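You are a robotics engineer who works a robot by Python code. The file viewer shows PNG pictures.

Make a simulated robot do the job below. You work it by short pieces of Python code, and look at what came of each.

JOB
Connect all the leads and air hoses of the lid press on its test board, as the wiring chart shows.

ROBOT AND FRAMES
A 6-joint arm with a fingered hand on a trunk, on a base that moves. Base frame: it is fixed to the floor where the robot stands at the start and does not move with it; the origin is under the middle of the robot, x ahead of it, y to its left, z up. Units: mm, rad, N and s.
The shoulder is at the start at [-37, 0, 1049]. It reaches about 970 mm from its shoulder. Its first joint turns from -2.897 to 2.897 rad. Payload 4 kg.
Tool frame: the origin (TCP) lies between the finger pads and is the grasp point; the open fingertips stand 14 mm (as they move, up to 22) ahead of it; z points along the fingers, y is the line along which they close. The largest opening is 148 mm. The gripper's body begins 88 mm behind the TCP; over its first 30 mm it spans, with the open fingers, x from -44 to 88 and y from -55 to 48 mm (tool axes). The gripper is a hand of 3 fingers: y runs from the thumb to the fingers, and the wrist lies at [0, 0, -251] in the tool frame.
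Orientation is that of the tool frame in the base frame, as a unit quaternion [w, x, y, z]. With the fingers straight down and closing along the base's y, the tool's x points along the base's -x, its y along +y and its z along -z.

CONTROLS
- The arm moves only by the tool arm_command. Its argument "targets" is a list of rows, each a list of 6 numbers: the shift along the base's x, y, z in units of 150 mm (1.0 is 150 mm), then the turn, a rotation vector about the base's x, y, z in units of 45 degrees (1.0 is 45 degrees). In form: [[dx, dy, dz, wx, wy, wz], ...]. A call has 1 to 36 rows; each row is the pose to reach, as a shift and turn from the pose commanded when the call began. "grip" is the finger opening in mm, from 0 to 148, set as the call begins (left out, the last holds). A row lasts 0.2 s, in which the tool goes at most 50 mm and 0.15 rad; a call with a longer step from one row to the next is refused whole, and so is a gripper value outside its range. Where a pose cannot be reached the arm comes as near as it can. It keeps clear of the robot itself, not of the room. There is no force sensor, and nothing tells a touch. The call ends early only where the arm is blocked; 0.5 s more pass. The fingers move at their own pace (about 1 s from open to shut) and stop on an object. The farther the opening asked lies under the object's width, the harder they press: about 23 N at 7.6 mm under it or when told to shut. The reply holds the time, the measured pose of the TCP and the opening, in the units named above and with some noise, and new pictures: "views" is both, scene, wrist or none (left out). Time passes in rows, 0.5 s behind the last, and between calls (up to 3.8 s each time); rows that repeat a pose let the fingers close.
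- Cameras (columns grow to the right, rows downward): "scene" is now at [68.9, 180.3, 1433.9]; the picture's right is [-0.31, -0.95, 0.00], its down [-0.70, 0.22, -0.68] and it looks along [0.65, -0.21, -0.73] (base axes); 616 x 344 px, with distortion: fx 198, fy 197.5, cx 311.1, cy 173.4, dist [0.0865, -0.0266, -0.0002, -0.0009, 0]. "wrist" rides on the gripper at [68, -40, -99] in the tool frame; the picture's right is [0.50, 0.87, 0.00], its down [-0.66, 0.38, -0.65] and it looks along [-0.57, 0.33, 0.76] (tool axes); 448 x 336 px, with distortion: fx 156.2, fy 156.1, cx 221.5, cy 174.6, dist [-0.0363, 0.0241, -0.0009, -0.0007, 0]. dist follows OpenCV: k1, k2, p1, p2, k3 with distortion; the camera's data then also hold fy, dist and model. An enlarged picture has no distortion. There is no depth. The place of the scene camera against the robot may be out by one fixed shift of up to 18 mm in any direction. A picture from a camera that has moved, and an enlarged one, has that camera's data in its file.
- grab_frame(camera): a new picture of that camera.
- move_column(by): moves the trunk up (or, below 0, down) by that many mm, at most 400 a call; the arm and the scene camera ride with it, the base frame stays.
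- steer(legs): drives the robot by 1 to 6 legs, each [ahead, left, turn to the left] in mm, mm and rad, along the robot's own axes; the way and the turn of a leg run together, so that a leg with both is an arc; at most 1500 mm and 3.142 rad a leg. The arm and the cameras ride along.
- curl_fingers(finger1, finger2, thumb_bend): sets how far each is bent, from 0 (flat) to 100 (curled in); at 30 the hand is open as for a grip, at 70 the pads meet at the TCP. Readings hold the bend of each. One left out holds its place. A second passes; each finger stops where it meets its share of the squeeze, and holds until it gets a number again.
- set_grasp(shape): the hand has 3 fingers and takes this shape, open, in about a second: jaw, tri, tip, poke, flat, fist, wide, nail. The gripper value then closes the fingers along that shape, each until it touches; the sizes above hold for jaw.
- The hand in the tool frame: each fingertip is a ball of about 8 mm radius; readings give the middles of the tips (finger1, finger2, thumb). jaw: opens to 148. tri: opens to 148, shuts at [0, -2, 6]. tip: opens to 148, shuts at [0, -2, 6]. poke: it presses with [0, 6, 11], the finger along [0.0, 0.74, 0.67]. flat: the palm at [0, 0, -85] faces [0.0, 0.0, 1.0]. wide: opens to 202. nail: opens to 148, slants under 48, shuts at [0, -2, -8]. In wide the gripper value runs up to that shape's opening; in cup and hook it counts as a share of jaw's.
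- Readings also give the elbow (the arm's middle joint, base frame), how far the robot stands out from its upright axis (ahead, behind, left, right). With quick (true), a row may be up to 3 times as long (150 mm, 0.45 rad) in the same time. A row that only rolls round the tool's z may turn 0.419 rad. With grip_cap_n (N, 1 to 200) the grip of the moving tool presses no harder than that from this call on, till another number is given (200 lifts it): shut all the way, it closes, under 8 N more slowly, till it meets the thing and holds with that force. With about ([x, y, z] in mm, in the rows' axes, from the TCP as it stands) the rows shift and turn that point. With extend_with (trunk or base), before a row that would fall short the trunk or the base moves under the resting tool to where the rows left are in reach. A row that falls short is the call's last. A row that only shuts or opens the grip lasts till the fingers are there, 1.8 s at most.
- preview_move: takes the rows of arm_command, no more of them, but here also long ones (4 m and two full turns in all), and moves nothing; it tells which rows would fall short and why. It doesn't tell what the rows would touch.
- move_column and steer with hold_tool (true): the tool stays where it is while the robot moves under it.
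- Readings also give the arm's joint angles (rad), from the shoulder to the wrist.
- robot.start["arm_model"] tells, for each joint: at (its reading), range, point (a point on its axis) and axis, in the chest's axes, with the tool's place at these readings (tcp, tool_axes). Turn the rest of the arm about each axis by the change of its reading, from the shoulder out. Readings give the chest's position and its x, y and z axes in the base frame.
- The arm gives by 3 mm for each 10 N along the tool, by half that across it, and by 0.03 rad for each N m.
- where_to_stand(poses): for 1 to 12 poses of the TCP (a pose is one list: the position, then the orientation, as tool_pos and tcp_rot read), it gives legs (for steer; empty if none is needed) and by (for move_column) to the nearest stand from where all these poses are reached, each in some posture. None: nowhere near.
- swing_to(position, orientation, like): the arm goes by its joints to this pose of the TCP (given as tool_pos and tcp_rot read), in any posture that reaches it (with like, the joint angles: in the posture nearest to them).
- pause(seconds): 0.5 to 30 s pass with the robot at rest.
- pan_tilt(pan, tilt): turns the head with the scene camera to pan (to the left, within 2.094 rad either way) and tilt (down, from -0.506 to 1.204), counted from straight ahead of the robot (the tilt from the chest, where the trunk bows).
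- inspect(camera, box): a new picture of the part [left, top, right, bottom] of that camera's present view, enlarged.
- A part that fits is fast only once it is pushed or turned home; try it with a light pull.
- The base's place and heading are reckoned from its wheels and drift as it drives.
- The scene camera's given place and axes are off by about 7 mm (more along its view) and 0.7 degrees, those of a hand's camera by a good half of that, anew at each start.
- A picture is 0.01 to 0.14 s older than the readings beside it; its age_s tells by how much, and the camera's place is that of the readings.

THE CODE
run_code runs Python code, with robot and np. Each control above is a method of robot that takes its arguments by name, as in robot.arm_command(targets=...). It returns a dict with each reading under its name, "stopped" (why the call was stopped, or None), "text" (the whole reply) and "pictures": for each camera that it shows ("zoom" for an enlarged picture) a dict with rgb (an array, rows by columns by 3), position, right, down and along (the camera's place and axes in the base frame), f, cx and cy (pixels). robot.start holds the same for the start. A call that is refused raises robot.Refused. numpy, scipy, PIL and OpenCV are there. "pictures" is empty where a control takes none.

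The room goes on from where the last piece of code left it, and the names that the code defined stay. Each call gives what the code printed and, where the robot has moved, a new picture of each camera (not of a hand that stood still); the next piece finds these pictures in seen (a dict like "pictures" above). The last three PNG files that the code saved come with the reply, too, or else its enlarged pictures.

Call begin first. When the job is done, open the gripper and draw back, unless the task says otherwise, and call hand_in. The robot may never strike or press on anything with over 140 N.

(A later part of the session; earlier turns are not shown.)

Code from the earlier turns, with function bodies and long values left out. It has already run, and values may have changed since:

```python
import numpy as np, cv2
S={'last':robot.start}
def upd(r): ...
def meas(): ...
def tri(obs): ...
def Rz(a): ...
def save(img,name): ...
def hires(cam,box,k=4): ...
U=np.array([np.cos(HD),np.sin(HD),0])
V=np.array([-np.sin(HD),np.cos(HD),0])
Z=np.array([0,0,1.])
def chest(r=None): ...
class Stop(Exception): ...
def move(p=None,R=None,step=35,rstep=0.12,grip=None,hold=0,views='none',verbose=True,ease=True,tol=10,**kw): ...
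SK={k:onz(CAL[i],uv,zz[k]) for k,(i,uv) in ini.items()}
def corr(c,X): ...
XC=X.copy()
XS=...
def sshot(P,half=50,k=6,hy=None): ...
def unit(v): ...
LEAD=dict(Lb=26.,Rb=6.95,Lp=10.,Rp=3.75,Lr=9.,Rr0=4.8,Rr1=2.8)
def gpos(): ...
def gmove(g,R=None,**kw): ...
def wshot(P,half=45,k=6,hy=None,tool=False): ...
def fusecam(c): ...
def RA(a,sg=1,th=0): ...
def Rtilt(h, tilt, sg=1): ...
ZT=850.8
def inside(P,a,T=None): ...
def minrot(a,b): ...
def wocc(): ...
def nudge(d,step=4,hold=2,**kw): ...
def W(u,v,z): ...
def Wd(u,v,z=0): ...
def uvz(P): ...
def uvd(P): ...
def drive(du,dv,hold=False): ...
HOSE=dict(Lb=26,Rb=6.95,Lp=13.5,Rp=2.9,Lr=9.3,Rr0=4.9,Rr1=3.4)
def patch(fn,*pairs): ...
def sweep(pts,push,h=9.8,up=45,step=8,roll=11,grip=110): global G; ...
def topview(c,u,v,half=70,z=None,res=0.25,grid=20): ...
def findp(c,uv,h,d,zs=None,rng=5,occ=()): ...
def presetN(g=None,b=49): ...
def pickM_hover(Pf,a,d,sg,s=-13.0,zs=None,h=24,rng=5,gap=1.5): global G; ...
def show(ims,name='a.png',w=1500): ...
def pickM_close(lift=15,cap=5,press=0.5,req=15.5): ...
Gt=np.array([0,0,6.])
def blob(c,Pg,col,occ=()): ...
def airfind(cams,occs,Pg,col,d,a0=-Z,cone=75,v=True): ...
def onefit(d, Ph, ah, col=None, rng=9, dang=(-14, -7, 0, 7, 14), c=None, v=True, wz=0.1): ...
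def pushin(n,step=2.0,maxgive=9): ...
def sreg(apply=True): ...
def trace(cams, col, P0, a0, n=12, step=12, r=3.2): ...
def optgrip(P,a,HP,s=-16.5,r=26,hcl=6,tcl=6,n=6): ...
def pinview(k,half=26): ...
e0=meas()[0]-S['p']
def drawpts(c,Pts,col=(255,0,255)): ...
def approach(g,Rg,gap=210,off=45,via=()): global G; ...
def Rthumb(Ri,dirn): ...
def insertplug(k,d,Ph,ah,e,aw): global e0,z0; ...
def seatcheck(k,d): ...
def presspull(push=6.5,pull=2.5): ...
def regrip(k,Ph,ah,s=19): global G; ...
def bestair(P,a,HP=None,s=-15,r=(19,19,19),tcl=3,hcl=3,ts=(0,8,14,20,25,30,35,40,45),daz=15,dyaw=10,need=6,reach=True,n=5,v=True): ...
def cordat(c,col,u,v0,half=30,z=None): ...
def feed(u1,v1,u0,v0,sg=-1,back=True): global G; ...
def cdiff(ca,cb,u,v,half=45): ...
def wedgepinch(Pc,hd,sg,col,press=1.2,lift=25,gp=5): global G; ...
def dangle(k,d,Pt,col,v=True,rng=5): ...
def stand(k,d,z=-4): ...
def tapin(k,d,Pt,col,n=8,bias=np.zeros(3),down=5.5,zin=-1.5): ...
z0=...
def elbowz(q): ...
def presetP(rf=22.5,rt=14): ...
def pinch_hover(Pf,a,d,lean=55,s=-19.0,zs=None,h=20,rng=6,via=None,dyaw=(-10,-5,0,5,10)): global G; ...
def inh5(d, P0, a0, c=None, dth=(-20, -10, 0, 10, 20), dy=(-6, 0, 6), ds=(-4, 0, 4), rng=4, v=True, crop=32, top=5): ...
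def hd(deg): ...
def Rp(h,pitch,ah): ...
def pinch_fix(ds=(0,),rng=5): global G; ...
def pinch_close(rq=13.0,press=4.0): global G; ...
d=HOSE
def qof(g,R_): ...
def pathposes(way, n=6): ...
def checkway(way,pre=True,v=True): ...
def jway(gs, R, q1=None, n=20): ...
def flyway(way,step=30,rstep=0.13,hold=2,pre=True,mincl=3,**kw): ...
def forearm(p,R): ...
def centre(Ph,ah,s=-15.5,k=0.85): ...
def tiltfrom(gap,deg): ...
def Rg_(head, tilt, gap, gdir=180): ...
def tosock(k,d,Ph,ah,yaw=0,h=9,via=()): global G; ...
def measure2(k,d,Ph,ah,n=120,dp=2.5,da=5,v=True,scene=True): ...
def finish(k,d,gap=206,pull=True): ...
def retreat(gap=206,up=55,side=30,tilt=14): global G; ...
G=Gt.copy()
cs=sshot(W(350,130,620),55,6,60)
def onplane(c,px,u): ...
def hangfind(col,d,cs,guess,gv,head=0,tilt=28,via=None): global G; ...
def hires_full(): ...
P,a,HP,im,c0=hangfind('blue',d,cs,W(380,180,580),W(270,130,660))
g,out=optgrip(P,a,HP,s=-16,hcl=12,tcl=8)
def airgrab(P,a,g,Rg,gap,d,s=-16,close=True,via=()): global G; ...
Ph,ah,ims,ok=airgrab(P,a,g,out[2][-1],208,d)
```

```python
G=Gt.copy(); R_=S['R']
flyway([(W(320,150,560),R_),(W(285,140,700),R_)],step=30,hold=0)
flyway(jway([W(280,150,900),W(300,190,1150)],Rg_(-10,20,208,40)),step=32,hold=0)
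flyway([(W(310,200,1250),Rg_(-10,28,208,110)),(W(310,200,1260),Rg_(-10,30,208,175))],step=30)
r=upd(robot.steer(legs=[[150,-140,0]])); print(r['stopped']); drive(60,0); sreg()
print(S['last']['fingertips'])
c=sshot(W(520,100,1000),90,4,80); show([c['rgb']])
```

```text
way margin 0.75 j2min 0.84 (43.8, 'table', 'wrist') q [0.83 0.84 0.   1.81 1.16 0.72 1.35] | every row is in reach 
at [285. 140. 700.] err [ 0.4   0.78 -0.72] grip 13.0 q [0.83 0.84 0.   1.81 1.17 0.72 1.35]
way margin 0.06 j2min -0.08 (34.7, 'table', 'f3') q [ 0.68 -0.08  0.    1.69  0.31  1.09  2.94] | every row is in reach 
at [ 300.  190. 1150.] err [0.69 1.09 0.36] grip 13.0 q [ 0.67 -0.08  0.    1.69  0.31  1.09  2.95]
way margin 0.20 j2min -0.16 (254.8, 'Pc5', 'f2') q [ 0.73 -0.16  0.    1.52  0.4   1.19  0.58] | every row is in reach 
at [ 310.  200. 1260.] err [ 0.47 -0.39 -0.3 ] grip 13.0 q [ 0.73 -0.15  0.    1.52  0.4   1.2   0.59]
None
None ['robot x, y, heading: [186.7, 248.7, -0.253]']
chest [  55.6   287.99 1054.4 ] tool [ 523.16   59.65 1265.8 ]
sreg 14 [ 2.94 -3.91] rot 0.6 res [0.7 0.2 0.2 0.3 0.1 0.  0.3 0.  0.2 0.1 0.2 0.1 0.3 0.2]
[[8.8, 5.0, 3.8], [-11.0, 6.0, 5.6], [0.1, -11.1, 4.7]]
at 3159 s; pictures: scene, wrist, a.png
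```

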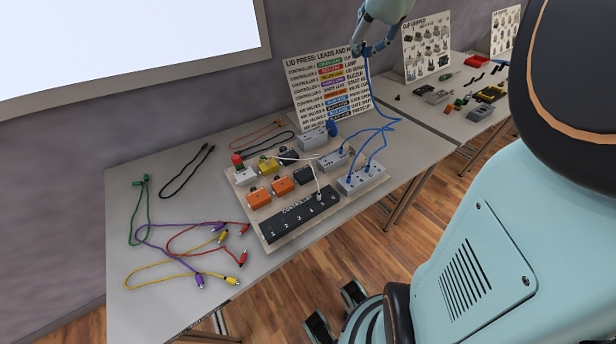

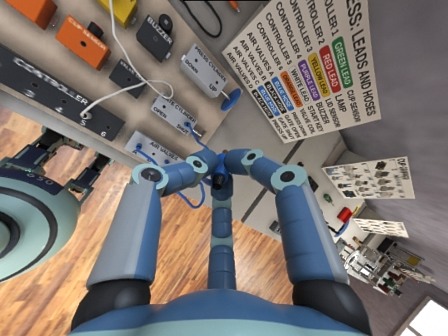

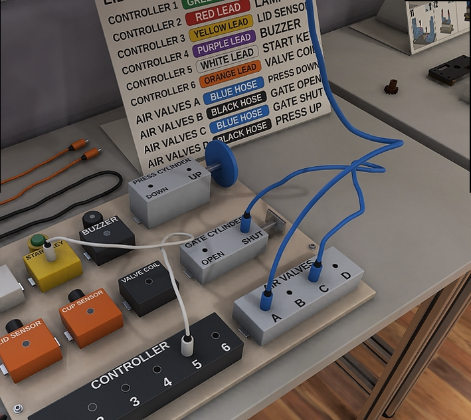

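```python
k='down'
Ph,ah,im0=onefit(d,Ph,ah,rng=4,wz=0.3)
R1=minrot(S['R']@ah,-Z)@S['R']; G=Ph+d['Lp']*ah
print(qof(SK[k]+[0,0,9],R1),qof(SK[k]+[0,0,70],R1))
flyway(jway([W(620,100,1150),SK[k]+[0,0,60]],R1),step=28,hold=0)
patch(tosock,("return measure(k,d,Ph,ah,scene=True)","return measure2(k,d,Ph,ah,n=70)"))
Ph,ah,e,aw,im=tosock(k,d,Ph,ah)
show([im0,im])
```

```text
one [-0.8  2.1 19.2] [0.1  0.12 0.99] th 81 at tips: s -13.4 [-2.2  0.6] [(35, 29)] sc 4.8
(array([0.32, 0.84, 0.  , 0.68, 0.1 , 1.6 , 1.04]), 0.0, 0.4) (array([0.32, 0.89, 0.  , 0.4 , 0.11, 1.83, 1.06]), 0.0, 0.12)
way margin 0.19 j2min -0.14 (10.9, 'chart', 'wrist') q [0.32 0.87 0.   0.47 0.11 1.77 1.05] | every row is in reach 
at [702.73 110.71 981.97] err [-1.37 -1.43 -1.23] grip 13.0 q [0.32 0.88 0.   0.46 0.1  1.78 1.06]
seat clearance [(-18.0, 'chart', 'wrist'), (3.7, 'press', 'f1'), (57.0, 'buzz', 'f3')]
Traceback (most recent call last):
  File "code425", line 7, in <module>
    Ph,ah,e,aw,im=tosock(k,d,Ph,ah)
                  ~~~~~~^^^^^^^^^^^
  File "code89", line 56, in goto
    dense,worst,cl=plango(gs,R); assert cl[0]>=mincl,('clearance',cl)
                                        ^^^^^^^^^^^^
AssertionError: ('clearance', (-16.4, 'chart', 'wrist'))
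at 3164 s; pictures: scene, wrist, 5320_zoom.png, 5321_zoom.png, 5322_zoom.png
```

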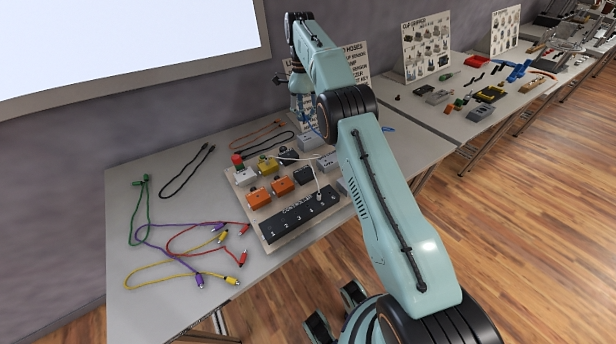

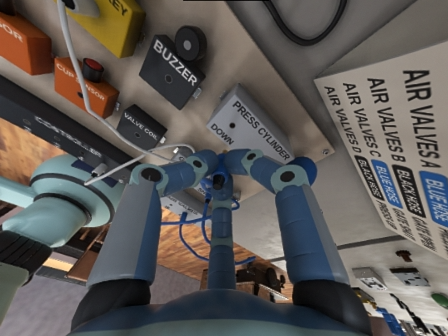

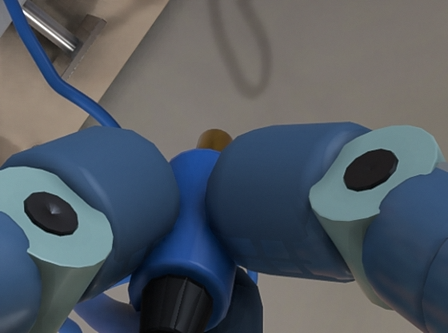

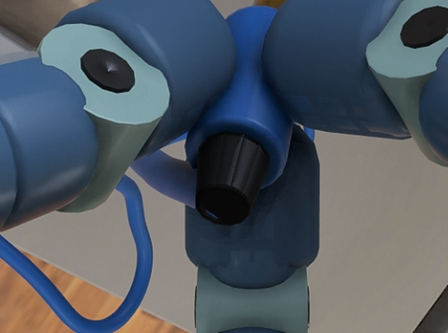

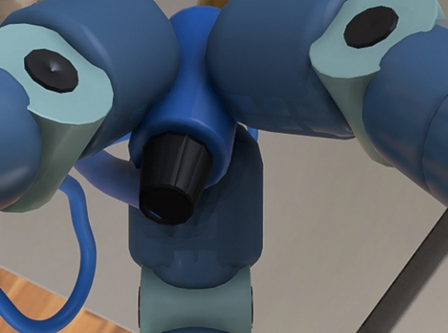

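```python
Ph,ah,e,aw,im=tosock(k,d,Ph,ah,yaw=80,via=[SK[k]+[0,0,62]+10*V,SK[k]+[0,0,61]+11*V]) if False else (Ph,ah,None,None,None)
flyway([(gpos()+5*V,Rz(np.radians(80))@S['R'])],step=10,hold=0)
Ph,ah,e,aw,im=tosock(k,d,Ph,ah)
show([im])
```

```text
way margin 0.14 j2min 0.73 (12.8, 'chart', 'wrist') q [ 0.24  0.73  0.    0.73 -0.09  1.58 -0.27] | every row is in reach 
at [702.73 115.71 981.97] err [-0.62 -1.08 -1.73] grip 12.8 q [ 0.24  0.73  0.    0.75 -0.09  1.58 -0.26]
seat clearance [(3.7, 'press', 'f1'), (26.4, 'chart', 'body'), (55.2, 'buzz', 'f1')]
TIP [-1.7   1.99  8.1 ] axis [-0.01 -0.02 -1.  ] [(37, 26), (31, 16)] sc [8.3, 8.3, 7.3, 6.6] alt tips [[-1.8, 2.1, 8.0], [-2.0, 2.9, 7.8]] s -13.5
at 3169 s; pictures: scene, wrist, a.png
```

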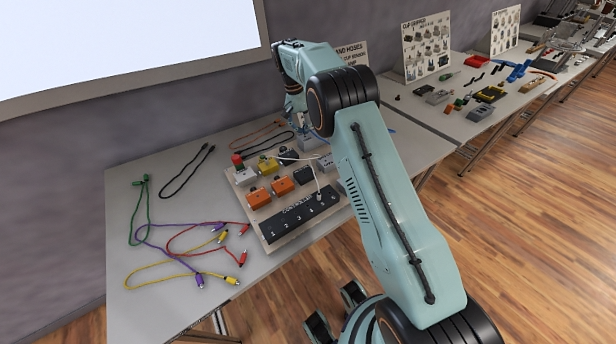

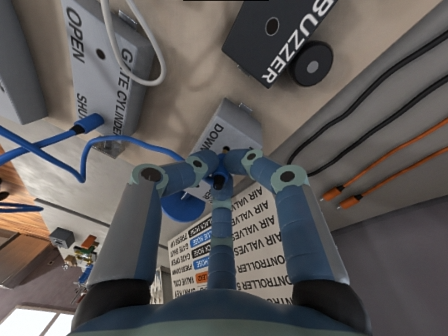

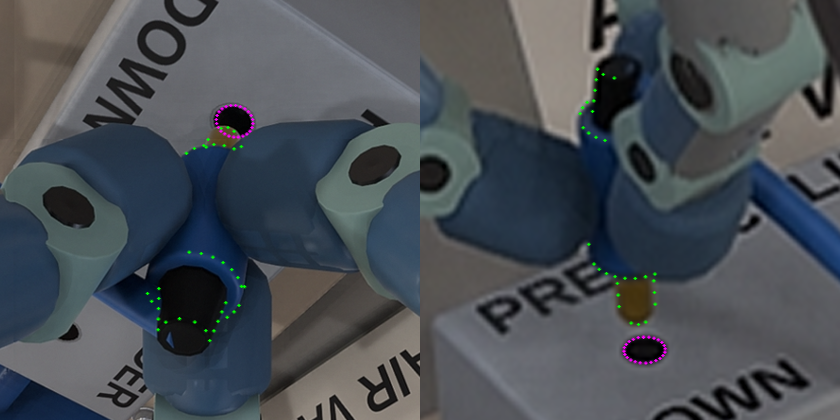

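```python
Ph,ah,im=insertplug(k,d,Ph,ah,e,aw)
pushin(13,step=2.0,maxgive=7)
show([im,pinview(k)])
```

```text
wide ['down', 'buzz', 'open'] [-1.63  2.16  0.08] max res 0.39
   reg [] ['down', 'buzz', array([-0., -0., -0.])] | TIP [-0.41 -0.22  4.12] axis [ 0.01  0.   -1.  ] [(34, 28), (32, 16)] vs hand [0.09 0.25 0.18] give [-0.91 -0.66 -0.66]
depth -2.6 give [ 0.7 -1.2  0.5] [[8.8, 5.0, 3.8], [-11.0, 6.0, 5.6], [0.1, -11.1, 4.7]]
depth 1.4 give [ 1.6 -0.  -1.5] [[8.8, 5.0, 3.8], [-11.0, 6.0, 5.6], [0.1, -11.1, 4.7]]
depth 3.5 give [ 0.7 -1.7 -1.6] [[8.8, 5.0, 3.8], [-11.0, 6.0, 5.6], [0.1, -11.1, 4.7]]
depth 3.0 give [-0.2 -1.4  0.9] [[8.8, 5.0, 3.8], [-11.0, 6.0, 5.6], [0.1, -11.1, 4.7]]
depth 6.0 give [ 0.2  0.  -0.1] [[8.8, 5.0, 3.8], [-11.0, 6.0, 5.6], [0.1, -11.1, 4.7]]
depth 8.5 give [ 0.2 -0.3 -0.6] [[8.8, 5.0, 3.8], [-11.0, 6.0, 5.6], [0.4, -11.7, 3.9]]
depth 9.0 give [ 0.1 -0.4  0.9] [[8.8, 5.0, 3.8], [-11.0, 6.0, 5.6], [0.4, -11.7, 3.9]]
depth 10.9 give [0.5 0.2 1. ] [[8.8, 5.0, 3.8], [-11.0, 6.0, 5.6], [0.4, -11.7, 3.9]]
depth 11.3 give [0.4 0.4 2.6] [[8.8, 5.0, 3.8], [-11.1, 5.9, 3.5], [0.4, -11.7, 3.9]]
depth 10.4 give [-0.5 -0.7  5.5] [[8.8, 5.0, 3.8], [-11.1, 5.9, 3.5], [0.4, -11.7, 3.9]]
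depth 14.8 give [-0.1  0.4  3.1] [[8.8, 5.0, 3.8], [-11.1, 5.9, 3.5], [0.4, -11.7, 3.9]]
depth 15.9 give [-0. -0.  4.] [[8.8, 5.0, 3.8], [-11.1, 5.9, 3.5], [0.4, -11.7, 3.9]]
depth 16.2 give [-0.  -0.   5.7] [[8.8, 5.0, 3.8], [-11.1, 5.9, 3.5], [0.4, -11.7, 3.9]]
at 3186 s; pictures: scene, wrist, a.png
```

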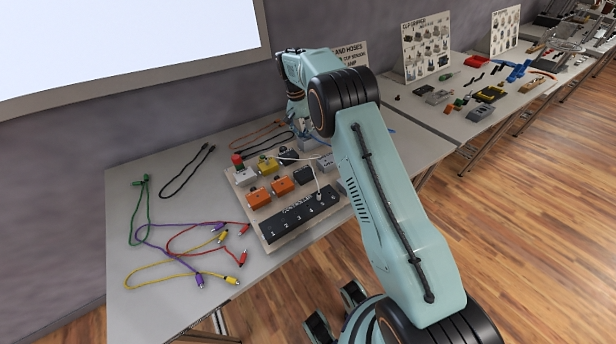

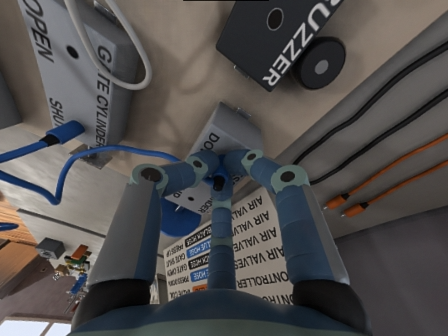

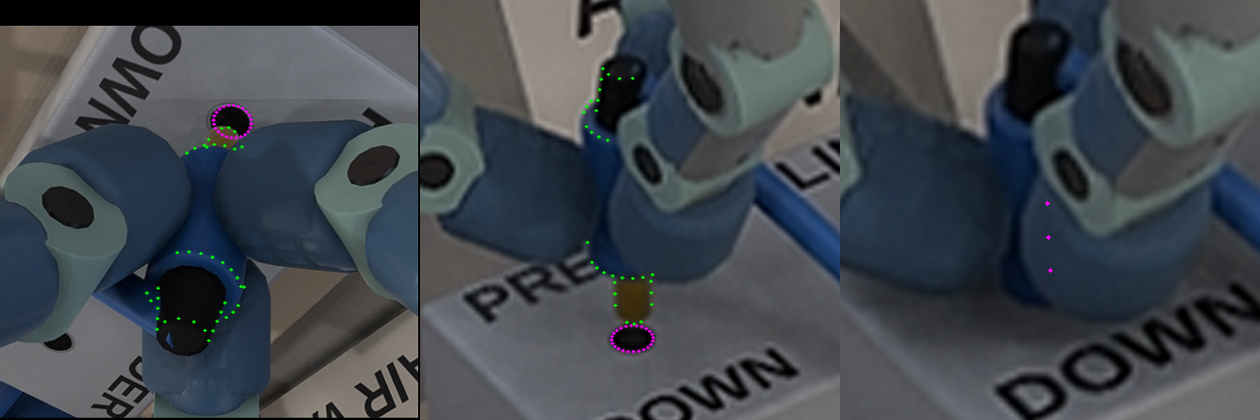

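```python
r=nudge([0,0,-2],hold=2); print('depth %.1f'%(z0-meas()[0][2]),(meas()[0]-S['p']-e0).round(1))
im=finish(k,d,gap=208)
c=sshot(W(560,80,930),80,5,60)
show([im,c['rgb']])
```

```text
depth 16.2 [ 0.4 -1.9  7.7]
relaxed 1.1 pulled 1.4 pressed 0.2 [[8.8, 5.0, 3.8], [-11.1, 5.6, 3.7], [0.0, -11.8, 3.6]]
way margin 0.77 j2min 0.44 (16.2, 'Pdown', 'f2') q [ 0.25  0.44  0.    1.21  0.04  1.07 -0.31] | 
seat down shoulder over top -0.7 [(74, 42)] ['up', 'buzz', array([-0.1,  0.1, -0.2])]
at 3197 s; pictures: scene, wrist, a.png
```

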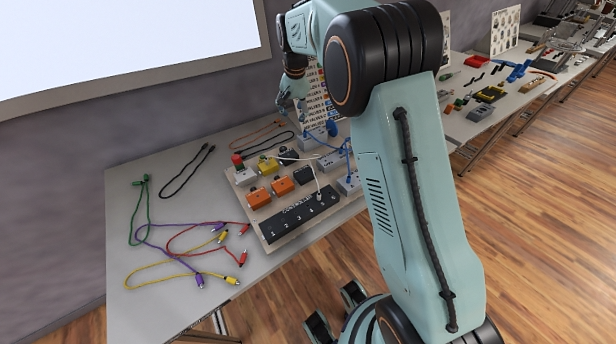

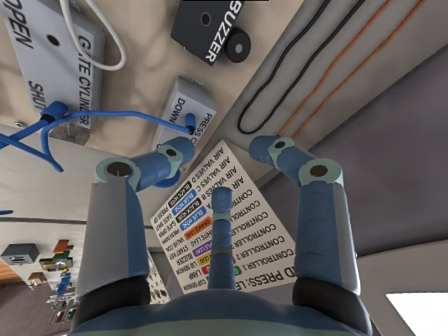

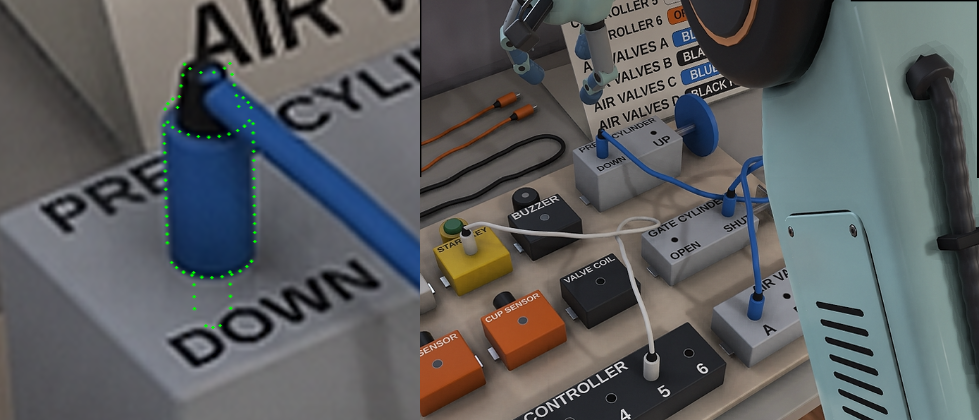

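```python
G=Gt.copy()
flyway(jway([W(600,200,1100),W(540,200,1100)],Rg_(0,15,206)),step=35,hold=0)
r=upd(robot.steer(legs=[[-100,0,0],[0,450,0]])); print(r['stopped']); drive(0,1)
upd(robot.pan_tilt(pan=-0.75,tilt=0.85)); sreg(); sreg()
c=sshot(W(560,600,ZT),110,4,85)
save(topview(c,600,610,270,res=0.6,grid=40),'a.png')
```

```text
way margin 0.74 j2min -0.11 (37.0, 'chart', 'f2') q [ 0.27 -0.11  0.    1.83  0.13  1.    0.8 ] | every row is in reach 
at [ 540.  200. 1100.] err [-0.24  1.04  0.4 ] grip 49.5 q [ 0.27 -0.11  0.    1.82  0.13  1.    0.8 ]
None
None ['robot x, y, heading: [205.4, 702.8, -0.251]']
chest [ -45.74  734.52 1054.6 ] tool [ 439.16  644.22 1106.2 ]
sreg 9 [-0.28  6.67] rot 0.5 res [0.3 0.6 0.1 0.6 0.2 0.4 0.9 0.5 1.1]
sreg 9 [ 0.07 -0.22] rot -0.3 res [0.7 0.7 0.2 0.2 0.6 0.2 1.2 0.4 1.3]
at 3207 s; pictures: scene, wrist, a.png
```

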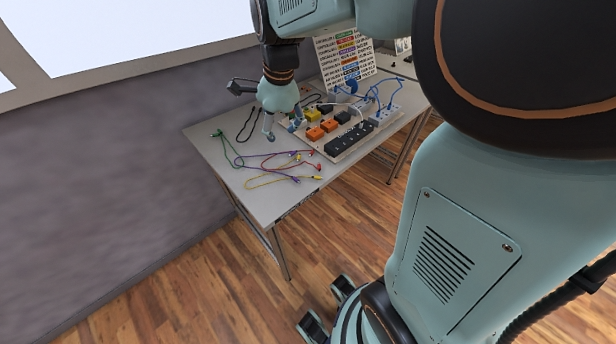

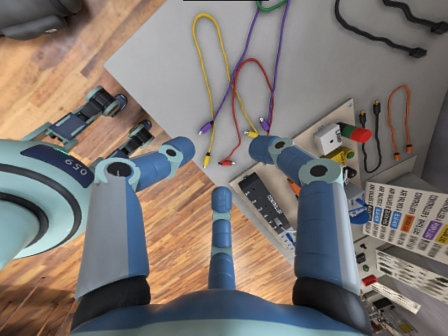

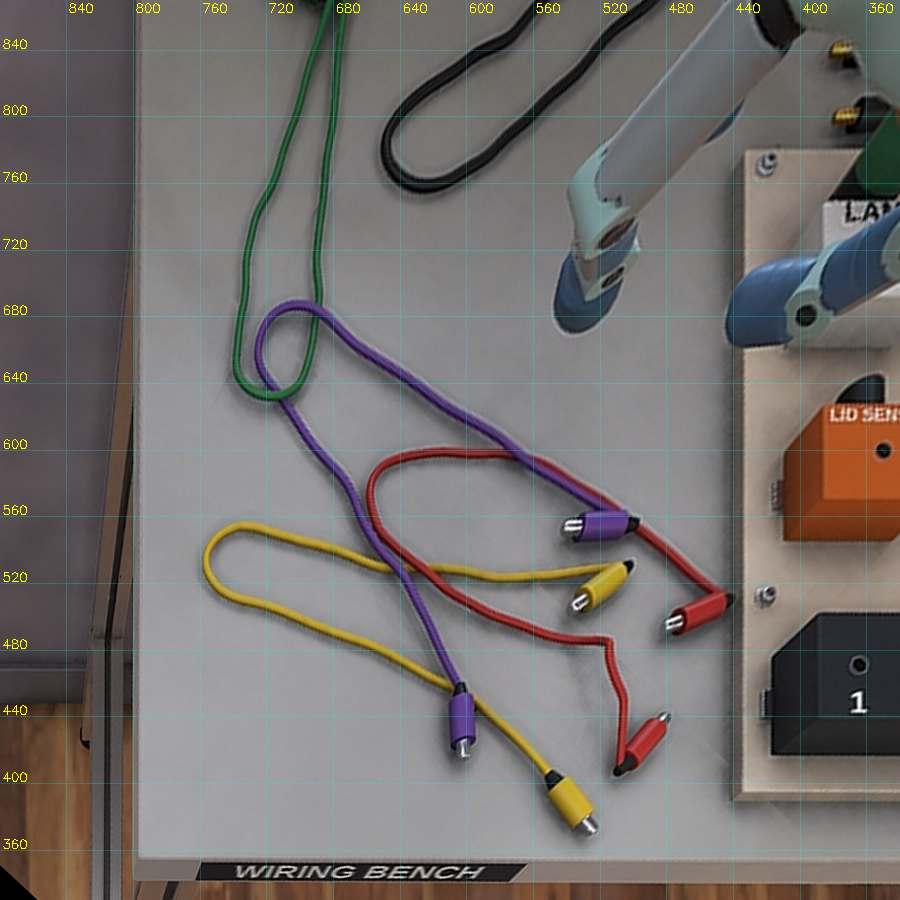

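```python
flyway(jway([W(560,660,1020),W(600,680,950)],RA(hd(30),-1)),step=35,hold=3)
cw=fusecam(wshot(W(660,705,ZT),45,6,45))
cw2=fusecam(wshot(W(540,620,ZT),130,3,130))
show([topview(cw,660,705,50,z=ZT+3,res=0.2,grid=20),topview(cw2,530,600,120,z=ZT+3,res=0.4,grid=40)])
```

```text
way margin 0.75 j2min -0.10 (91.0, 'table', 'f1') q [ 0.08  0.57  0.    1.2   0.02  1.2  -2.18] | every row is in reach 
at [600. 680. 950.] err [ 2.83 -1.32 -0.8 ] grip 49.5 q [ 0.09  0.58  0.    1.18  0.02  1.21 -2.19]
at 3214 s; pictures: scene, wrist, a.png
```

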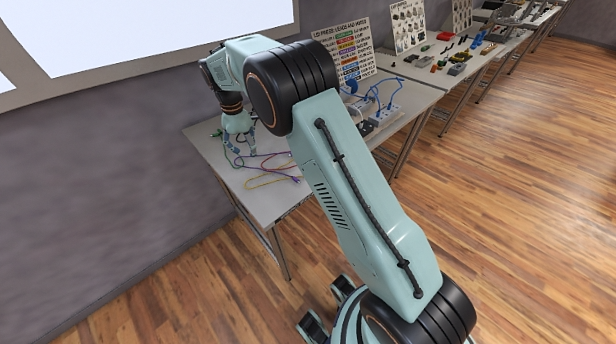

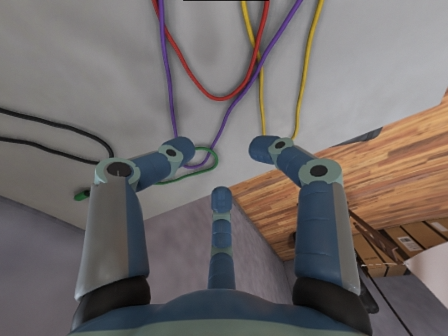

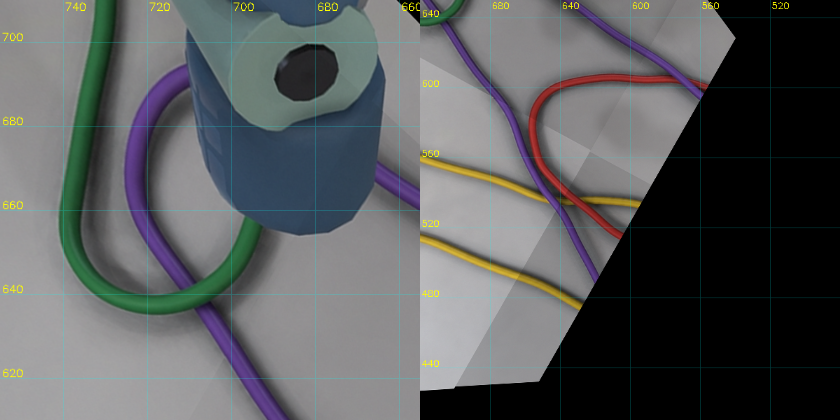

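```python
d=LEAD
sweep([(617,634),(650,590),(700,540)],Wd(0.75,-0.66,0),h=8.2,step=8)
flyway(jway([gpos()+[0,0,30],W(640,480,990)],S['R']),step=30,hold=2,pre=False)
c=sshot(W(600,600,ZT),80,5,65)
save(topview(c,600,600,200,res=0.5,grid=40),'a.png')
```

```text
cl (5.7, 'board', 'f2')
 down [ 1.43 -0.36 -0.95]
!! stopped None err [-20.45  33.15   0.45] [0. 0. 0.]
clock: 3228.9
tool_pos: [830.9, 336.6, 877.4]
tcp_rot: [0.091, 0.951, 0.295, 0.027]
grip_width: 110.0
shape: jaw
bend: [40.0, 40.0, 40.0]
fingertips: [[54.2, 31.1, 5.9], [-54.9, 31.5, 5.7], [0.1, -62.7, 6.1]]
joint angles: [0.248, 1.196, 0.0, 0.218, -0.045, 1.391, 0.482]
elbow: [501.7, 539.9, 1090.6]
out of reach, approached as far as the arm can: row 6 (row 6: the arm is stretched; short by 7.0 mm and 0.0 rad)
joints allow a turn about the tool's z of: [2.443, -3.491]
trunk travel left (down, up): [-200.0, 117.0]
robot x, y, heading: [205.4, 702.7, -0.251]
stands out: [774.0, 308.0, 356.0, 281.0]
chest position: [141.1, 722.7, 1057.7]
chest axes: [[0.9532, -0.245, -0.1772], [0.2489, 0.9685, 0.0], [0.1716, -0.0441, 0.9842]]
head pan, tilt: [-0.749, 0.852]
Traceback (most recent call last):
  File "code431", line 2, in <module>
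    sweep([(617,634),(650,590),(700,540)],Wd(0.75,-0.66,0),h=8.2,step=8)
    ~~~~~^^^^^^^^^^^^^^^^^^^^^^^^^^^^^^^^^^^^^^^^^^^^^^^^^^^^^^^^^^^^^^^
  File "code27", line 9, in gmove
    return move(np.array(g)-R@G,R,**kw)
  File "code12", line 32, in move
    raise Stop()
Stop
at 3229 s; pictures: scene, wrist
```

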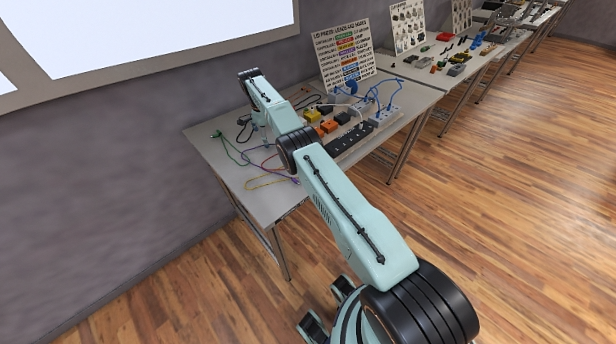

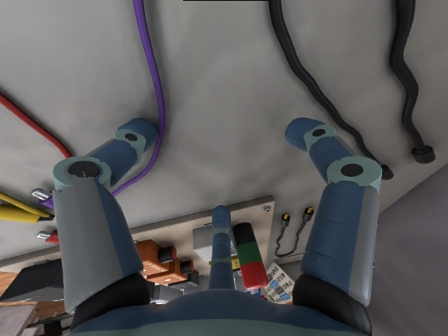

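```python
G=np.zeros(3); o=unit((S['p']-chest()[0])*[1,1,0])
try:
    r=move(S['p']-22*o+[0,0,4],step=10,hold=1); print(r['joint angles'])
    r=move(S['p']-40*o+[0,0,70],step=18,hold=1); print(r['joint angles'])
except Stop: pass
patch(sweep,("print('cl',cl,end=''); assert cl[0]>0","print('cl',cl,end=''); assert cl[0]>0\n    for p_ in (P[0]+[0,0,75],P[0],P[-1],P[-1]+[0,0,up]):\n        q_,e_,m_=ikbest(p_-R_@Gt,R_); assert e_<2e-3 and m_>0.05,('reach',uvz(p_),q_,e_,m_)"))
```

```text
at [813.8 347.4 881.3] err [ 2.1   0.05 -0.1 ] rerr [0. 0. 0.] grip 110.0 t 3230.7
[0.248, 0.962, 0.0, 0.693, -0.051, 1.15, 0.494]
at [778.4 365.7 949.7] err [ 1.6  -1.18 -1.7 ] rerr [0. 0. 0.] grip 110.0 t 3233.2
[0.251, 0.728, 0.0, 0.953, -0.049, 1.124, 0.49]
at 3233 s; pictures: scene, wrist
```

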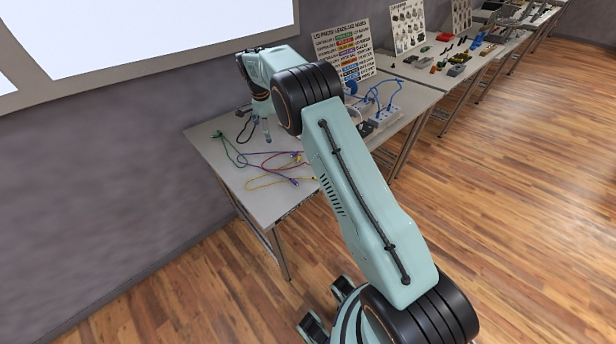

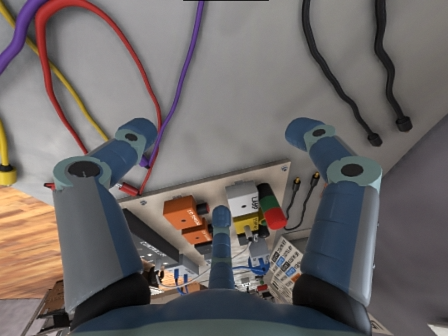

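```python
def park():
    global G
    G=Gt.copy(); sh=uvz(chest()[0]); g=W(sh[0]+430,sh[1]-370,1130)
    flyway(jway([np.r_[gpos()[:2],max(gpos()[2],1060)],g],Rg_(-40,25,206)),step=40,hold=2,pre=False,verbose=False)
def pile(u=600,v=600,half=200):
    c=sshot(W(u,v,ZT),half*0.42,5,half*0.34); save(topview(c,u,v,half,res=half/400,grid=40),'a.png'); return c
park(); c=pile()
```

```text
way margin 0.52 j2min 0.03 (85.8, 'table', 'f3') q [0.86 0.03 0.   1.69 0.24 0.88 0.88] |
at 3237 s; pictures: scene, wrist, a.png
```

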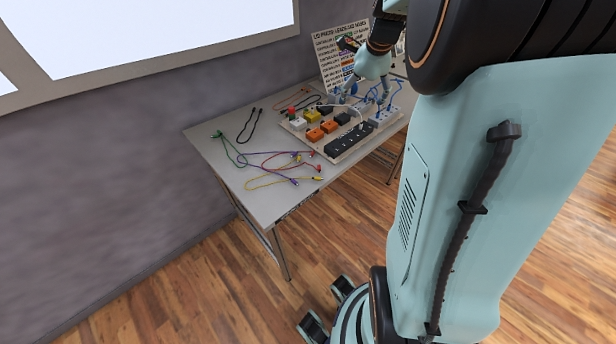

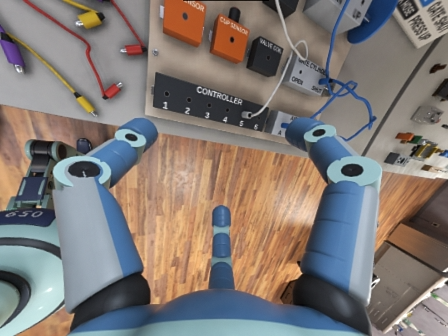

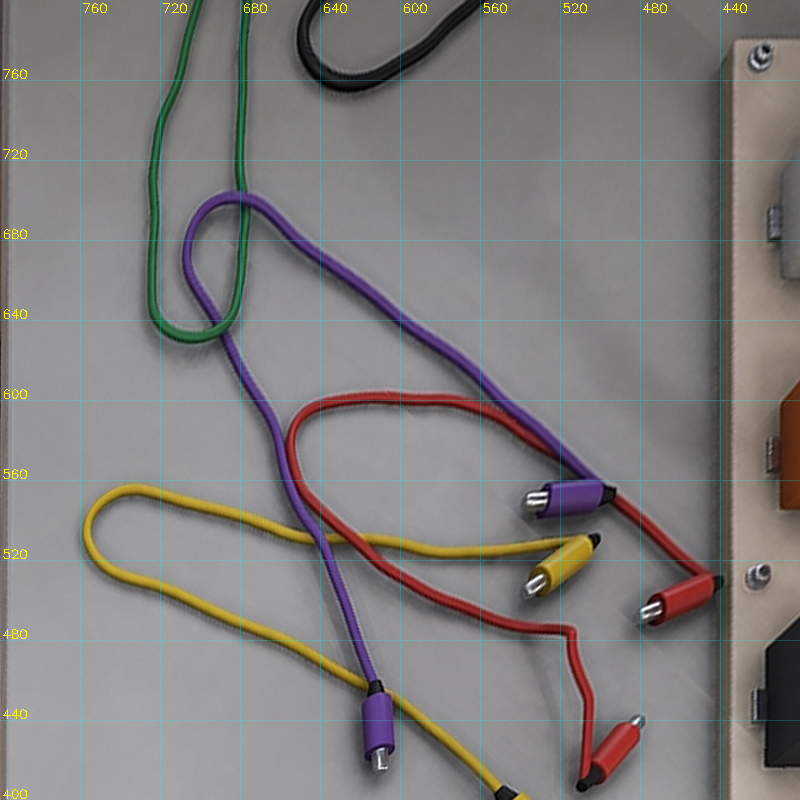

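```python
def npick(uv,h,d,sg,c=None,s=-13.0,b=55,rng=8):
    global G
    a=hd(h); P=W(uv[0],uv[1],ZT+6.8)
    if c is not None: P,a=findp(c,uv,uvd(a),d,rng=rng)
    G=np.zeros(3); g=P+s*a; R_=RA(a,sg)
    flyway(jway([np.r_[gpos()[:2],max(gpos()[2],990)],np.r_[g[:2],990],np.r_[g[:2],925]],R_),step=35,hold=0,verbose=False)
    presetN(11,b=b)
    return pickM_hover(P,a,d,sg,s=s,gap=1.0,rng=7)
c=sshot(W(400,540,ZT),35,6,28)
im=npick((379,533),218,LEAD,-1,c)
show([im])
```

```text
plug [378.88 527.99 857.55] [-0.76 -0.65 -0.  ] [(83, 65)] score 6.7
way margin 0.60 j2min 0.01 (60.0, 'table', 'f2') q [0.47 0.22 0.   1.96 0.11 0.81 0.32] | every row is in reach 
preset [[11.2, 7.9, -7.6], [-10.9, 5.5, -8.1], [0.2, -26.2, -1.9]]
plug [378.83 526.87 857.65] [-0.77 -0.64  0.  ] [(79, 63)] score 7.0
hover corr [-1.51 -1.6   0.  ] zerr -1.1 clear [(20.8, 'apron', 'f1'), (37.3, 'legL', 'f3')]
at 3248 s; pictures: scene, wrist, a.png
```

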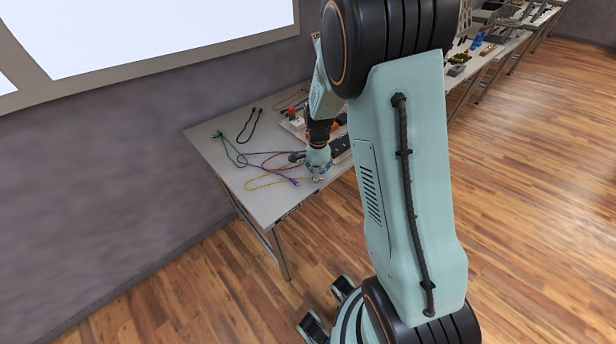

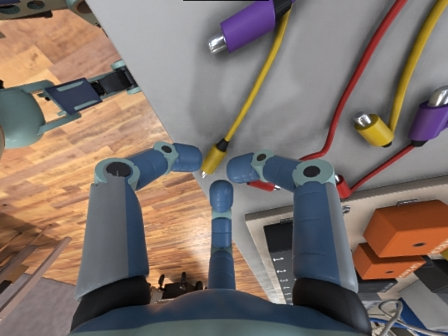

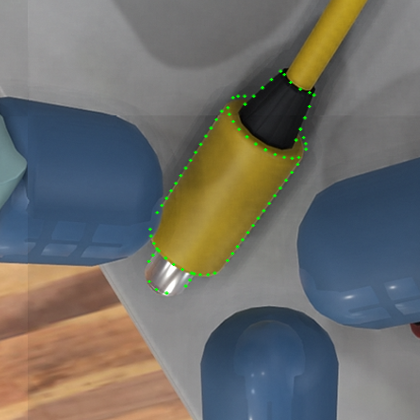

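```python
Ph,ah,im,c=pickM_close(); G=Ph-13*ah; t_pick=S['last']['clock']
flyway([(W(392,480,920),RA(hd(235),-1)),(W(388,400,965),RA(hd(255),-1)),(W(388,300,990),RA(hd(270),-1))],step=22,hold=1,pre=False)
c=corr(robot.inspect(camera='scene',box=[215,130,345,205])['pictures']['zoom'],XS)
show([im,topview(c,540,580,200,res=0.5,grid=40)]); print(S['last']['fingertips'])
```

```text
down [[11.2, 7.9, -7.6], [-10.9, 5.5, -8.1], [-0.4, -24.7, -4.0]] [ 1.03  1.11 -2.  ]
stage1 [[14.2, 8.7, -8.1], [-13.1, 8.4, -7.1], [-0.1, -17.0, -8.1]] 15.9
shut [[10.7, 7.2, -8.8], [-10.8, 7.6, -9.7], [-0.6, -15.8, -8.0]] [0.23 0.87 0.  ] tip h [7.8 8.6 7. ]
up [[10.7, 7.2, -8.8], [-10.8, 7.6, -9.7], [-0.6, -15.8, -8.0]]
P [-16.5  -3.5  -5. ] a [-0.99 -0.03 -0.13] th -7 s [-26.8  -5.3 -15. ] perp [-7.2 -5.4 -5. ] D [12.3 12.2 13.7] in [12.2  6.2 -5.2] [(37, 34)] sc 5.3
way margin 0.64 j2min 0.31 (36.1, 'ctrl', 'f2') q [ 0.86  0.52  0.    1.31  0.14  1.19 -0.9 ] | 
at [388. 300. 990.] err [1.14 1.64 0.24] grip 14.5 q [ 0.85  0.52  0.    1.32  0.14  1.19 -0.9 ]
[[10.7, 7.2, -8.8], [-10.8, 7.6, -9.7], [-0.6, -15.8, -8.0]]
at 3259 s; pictures: scene, wrist, a.png
```

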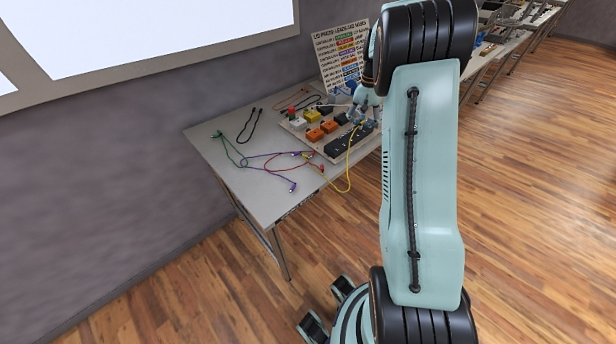

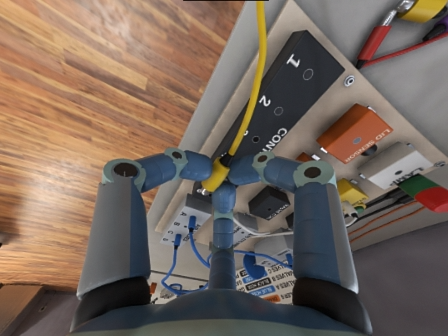

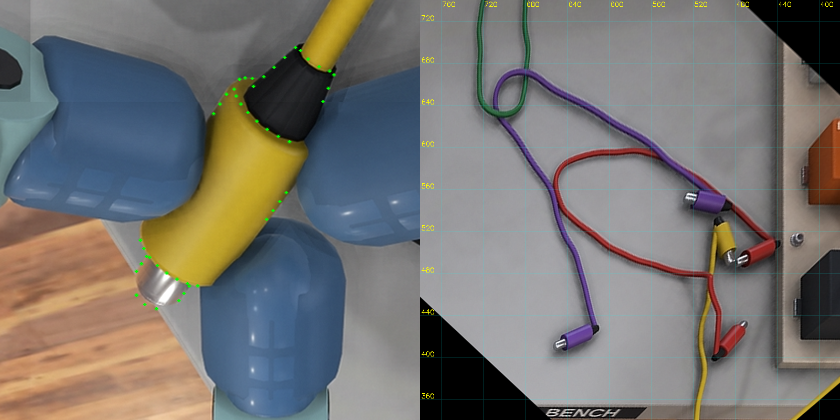

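```python
def Rhigh(head,sg,tilt=85):
    return Rtilt(hd(head),-tilt,sg)@Rz(np.radians(55 if sg<0 else 0))
def bearing(g): x=uvd(g-chest()[0]-30*chest()[1][:,0]); return np.degrees(np.arctan2(x[1],x[0]))
def layplan(over,vl,ua,sg,zt=1435,mid=None):
    g1=W(over[0],over[1],zt); g2=W(328,vl,zt); g3=W(328,vl,1270); gl=W(ua,vl,ZT+14)
    R1=Rhigh(bearing(g1)+45,sg); R2=Rhigh(bearing(g2)+62,sg); Rl=RA(U,sg)
    for g_,R_ in ((g1,R1),(g2,R2),(g3,R2),(gl,Rl)): print(uvz(g_),qof(g_,R_))
    w1=jway([mid if mid is not None else np.r_[((gpos()+g1)/2)[:2],1200],g1],R1)
    return w1,[(g2,R2),(g3,R2)],([W(470,vl,1140),W(ua-55,vl,985),gl],Rl)
w1,w2,w3=layplan((510,495),485,660,-1)
ps,cl,txt=checkway(w1+w2)
```

```text
[ 510.  495. 1435.] (array([ 0.97,  0.02,  0.  ,  1.44,  1.63,  1.33, -2.15]), 0.0, 0.68)
[ 328.  485. 1435.] (array([ 1.43, -0.08,  0.  ,  1.64,  1.65,  1.89, -2.23]), 0.0, 0.11)
[ 328.  485. 1270.] (array([ 1.35, -0.02,  0.  ,  2.05,  1.53,  1.82, -2.72]), 0.0, 0.18)
[660.  485.  864.8] (array([ 0.35,  1.09,  0.  ,  0.49,  0.06,  1.4 , -1.93]), 0.0, 0.21)
way margin 0.11 j2min -0.08 (83.2, 'Pc5', 'f2') q [ 1.35 -0.02  0.    2.05  1.53  1.82 -2.72] | every row is in reach
at 3259 s; pictures: scene, wrist
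```

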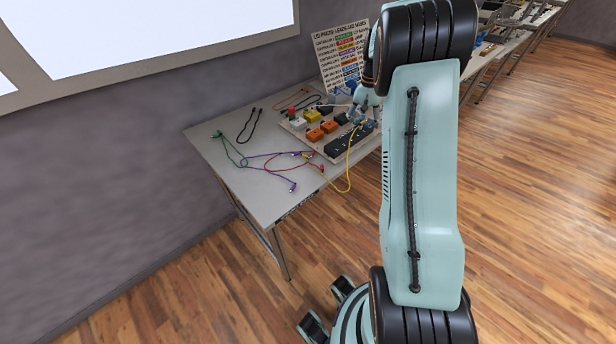

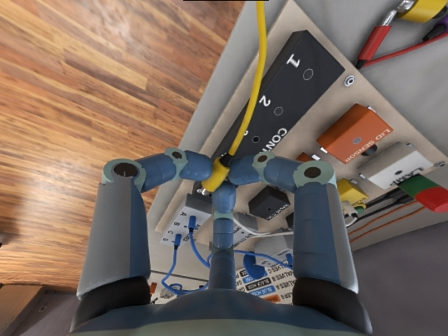

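```python
flyway(w1,step=35,rstep=0.14,hold=3,pre=False)
c=corr(robot.inspect(camera='scene',box=[215,100,355,205])['pictures']['zoom'],XS)
show([c['rgb']]); print(S['last']['fingertips'],S['last']['clock']-t_pick)
```

```text
way margin 0.62 j2min 0.02 (83.2, 'Pc5', 'f2') q [ 0.97  0.02  0.    1.44  1.63  1.33 -2.15] | 
at [ 510.  495. 1435.] err [ 0.75 -0.24 -1.12] grip 14.3 q [ 0.97  0.02  0.    1.44  1.62  1.33 -2.15]
[[10.3, 8.0, -9.5], [-10.1, 8.6, -9.7], [0.4, -17.0, -6.4]] 7.699999999999818
at 3263 s; pictures: scene, wrist, a.png
```

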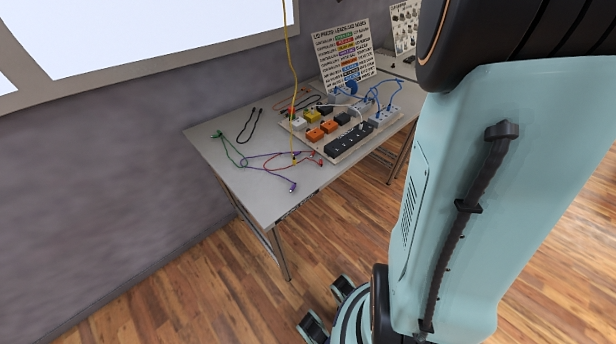

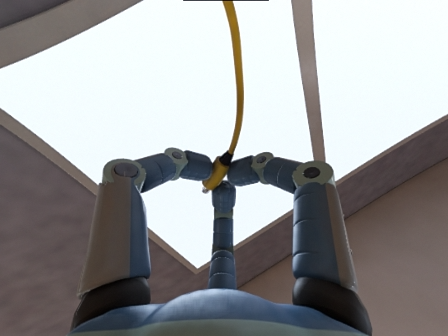

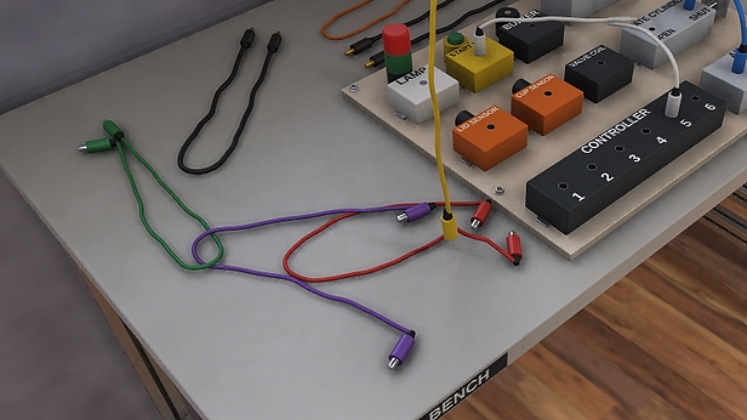

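```python
w1,w2,w3=layplan((510,495),490,665,-1)
flyway(w2,step=30,hold=1,pre=False)
flyway(jway(*w3),step=28,hold=1,pre=False)
gmove(W(665,490,ZT+8.0),step=4,hold=1,verbose=False)
print(S['last']['fingertips'],S['last']['clock']-t_pick)
c=corr(robot.inspect(camera='scene',box=[250,130,390,235])['pictures']['zoom'],XS)
show([c['rgb']])
```

```text
[ 510.  495. 1435.] (array([ 0.97,  0.02,  0.  ,  1.44,  1.63,  1.33, -2.15]), 0.0, 0.68)
[ 328.  490. 1435.] (array([ 1.43, -0.09,  0.  ,  1.65,  1.65,  1.9 , -2.23]), 0.0, 0.11)
[ 328.  490. 1270.] (array([ 1.35, -0.02,  0.  ,  2.05,  1.52,  1.83, -2.72]), 0.0, 0.18)
[665.  490.  864.8] (array([ 0.34,  1.12,  0.  ,  0.42,  0.06,  1.43, -1.92]), 0.0, 0.14)
way margin 0.11 j2min -0.09 (334.8, 'ctrl', 'f3') q [ 1.35 -0.02  0.    2.05  1.52  1.83 -2.72] | 
at [ 328.  490. 1270.] err [ 2.03  1.61 -1.12] grip 13.6 q [ 1.34 -0.02  0.    2.06  1.53  1.82 -2.73]
way margin 0.10 j2min 0.00 (11.0, 'table', 'f3') q [ 0.34  1.12  0.    0.42  0.06  1.43 -1.92] | 
at [665.  490.  864.8] err [ 0.77 -0.24  0.24] grip 4.4 q [ 0.34  1.12  0.    0.41  0.06  1.44 -1.92]
[[9.2, 4.7, -8.8], [-9.4, 5.0, -7.9], [0.2, -9.8, -8.5]] 24.09999999999991
at 3280 s; pictures: scene, wrist, a.png
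```

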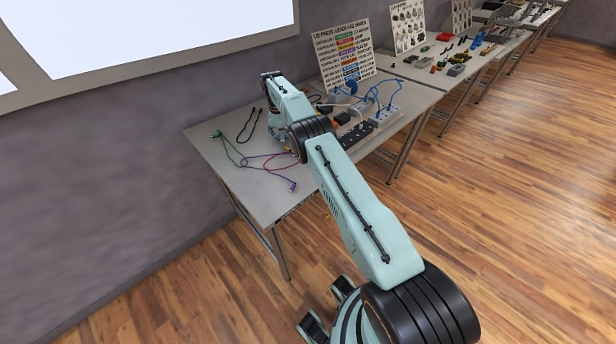

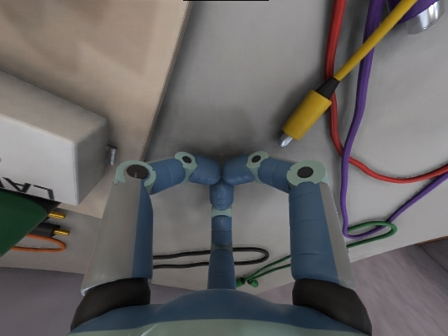

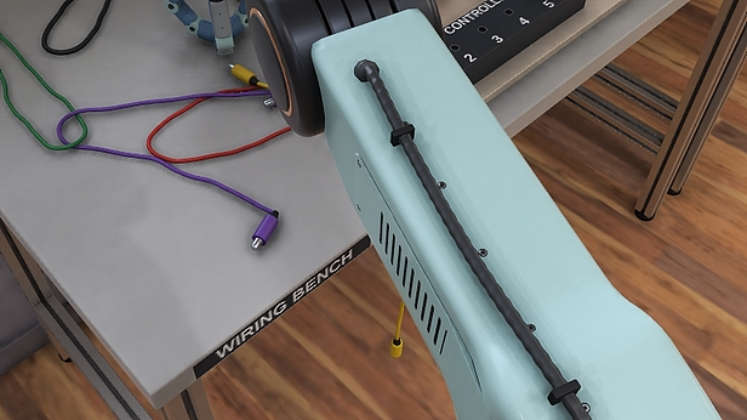

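```python
G=np.zeros(3); nudge([0,0,30]-15*U,step=10,hold=0); upd(robot.set_grasp(shape='jaw')); park()
cs=sshot(W(355,490,620),50,6,55)
b=blob(cs,W(355,490,540),'yellow'); Pg=onplane(cs,b[0],355); print(b,uvz(Pg))
c=sshot(W(540,510,ZT),45,5,35)
show([cs['rgb'],topview(c,500,510,160,res=0.5,grid=40)])
```

```text
way margin 0.28 j2min 0.03 (4.0, 'lamp', 'f3') q [0.86 0.03 0.   1.69 0.24 0.89 0.88] | 
(array([295.26, 377.07]), np.float64(5.982816843211847)) [355.   503.17 563.91]
at 3291 s; pictures: scene, wrist, a.png
```

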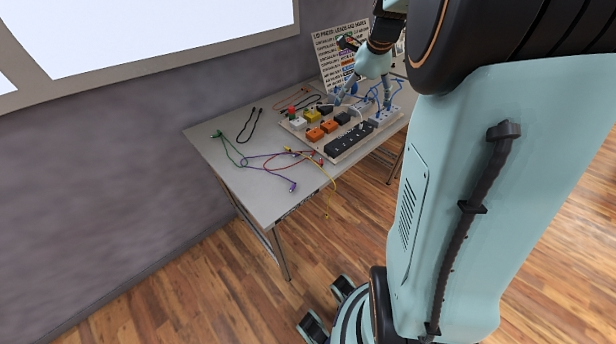

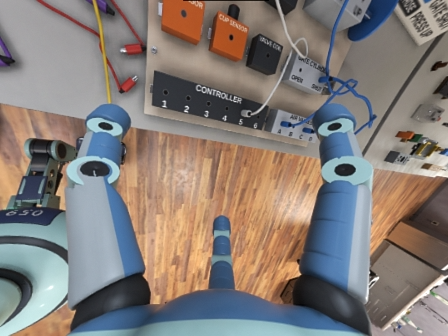

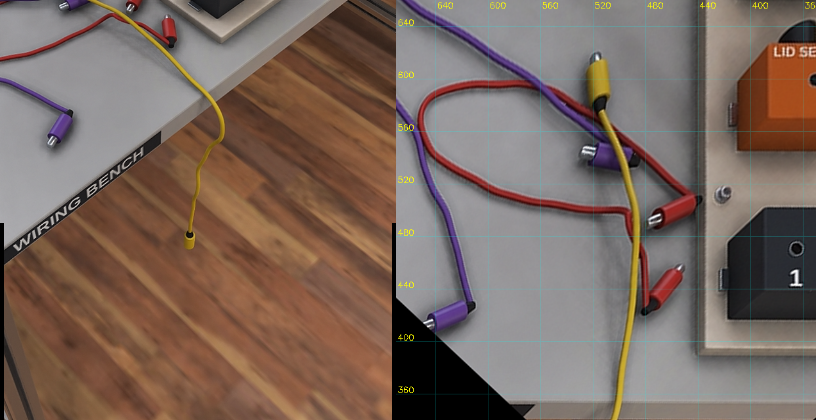

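```python
P,a,HP,im,c0=hangfind('yellow',d,cs,Pg,W(285,440,650),head=15,via=[W(290,400,1000),W(275,420,820)])
g,out=optgrip(P,a,HP,s=-16,hcl=12,tcl=8)
show([im,c0['rgb']])
```

```text
way margin 0.34 j2min 0.03 (42.8, 'table', 'f3') q [0.98 0.91 0.   2.15 1.86 0.63 1.17] | every row is in reach 
at [285. 440. 650.] err [-0.42 -1.48  1.  ] grip 35.8 q [0.99 0.91 0.   2.15 1.84 0.63 1.18]
rough [359.96 499.13 558.04] [2.94, 2.94] [0.8, 5.8]
blobs [1.7, 5.9] [358.25 500.29 559.01] [1.55, 1.55]
air [366.14 494.5  546.31] [ 0.22 -0.28 -0.93] pitch 69 [3.12, 3.12] [(38, 14), (70, 53)]
[350. 511. 590.] -3.7 | [343. 518. 599.] -3.7 | [335. 524. 609.] -3.7 | [331. 530. 621.] -3.7 | [327. 536. 633.] -3.7 | [323. 542. 645.] -3.7 | [319. 547. 657.] -3.7 | [315. 552. 670.] -3.7 | [311. 557. 683.] -3.7 | [308. 562. 695.] -3.7 | [304. 566. 708.] -3.7 | [301. 571. 721.] -3.7 | [297. 576. 733.] -3.7 | [293. 581. 746.] -3.7 | [289. 586. 758.] -3.7 | [285. 591. 770.] -3.7 | 
0 th 68 (np.int64(300), -90, 13.5, (40.5, 'table', 'wrist'), 88) [ 0.41  0.05 -0.91] [0.65 1.09 0.   2.02 2.38 0.58 1.7 ]
1 th 68 (np.int64(300), -75, 13.5, (40.5, 'table', 'wrist'), 73) [ 0.41  0.05 -0.91] [0.65 1.09 0.   2.02 2.38 0.58 1.96]
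2 th 68 (np.int64(300), 150, 13.5, (40.5, 'table', 'wrist'), -152) [ 0.41  0.05 -0.91] [ 0.65  1.09  0.    2.02  2.38  0.58 -0.4 ]
3 th 68 (np.int64(300), 165, 13.5, (40.5, 'table', 'wrist'), -167) [ 0.41  0.05 -0.91] [ 0.65  1.09  0.    2.02  2.38  0.58 -0.14]
4 th 68 (np.int64(300), -105, 12.5, (40.5, 'table', 'wrist'), 103) [ 0.41  0.05 -0.91] [0.65 1.09 0.   2.02 2.38 0.58 1.43]
5 th 68 (np.int64(300), 135, 12.5, (40.5, 'table', 'wrist'), -137) [ 0.41  0.05 -0.91] [ 0.65  1.09  0.    2.02  2.38  0.58 -0.66]
at 3299 s; pictures: scene, wrist, a.png
```

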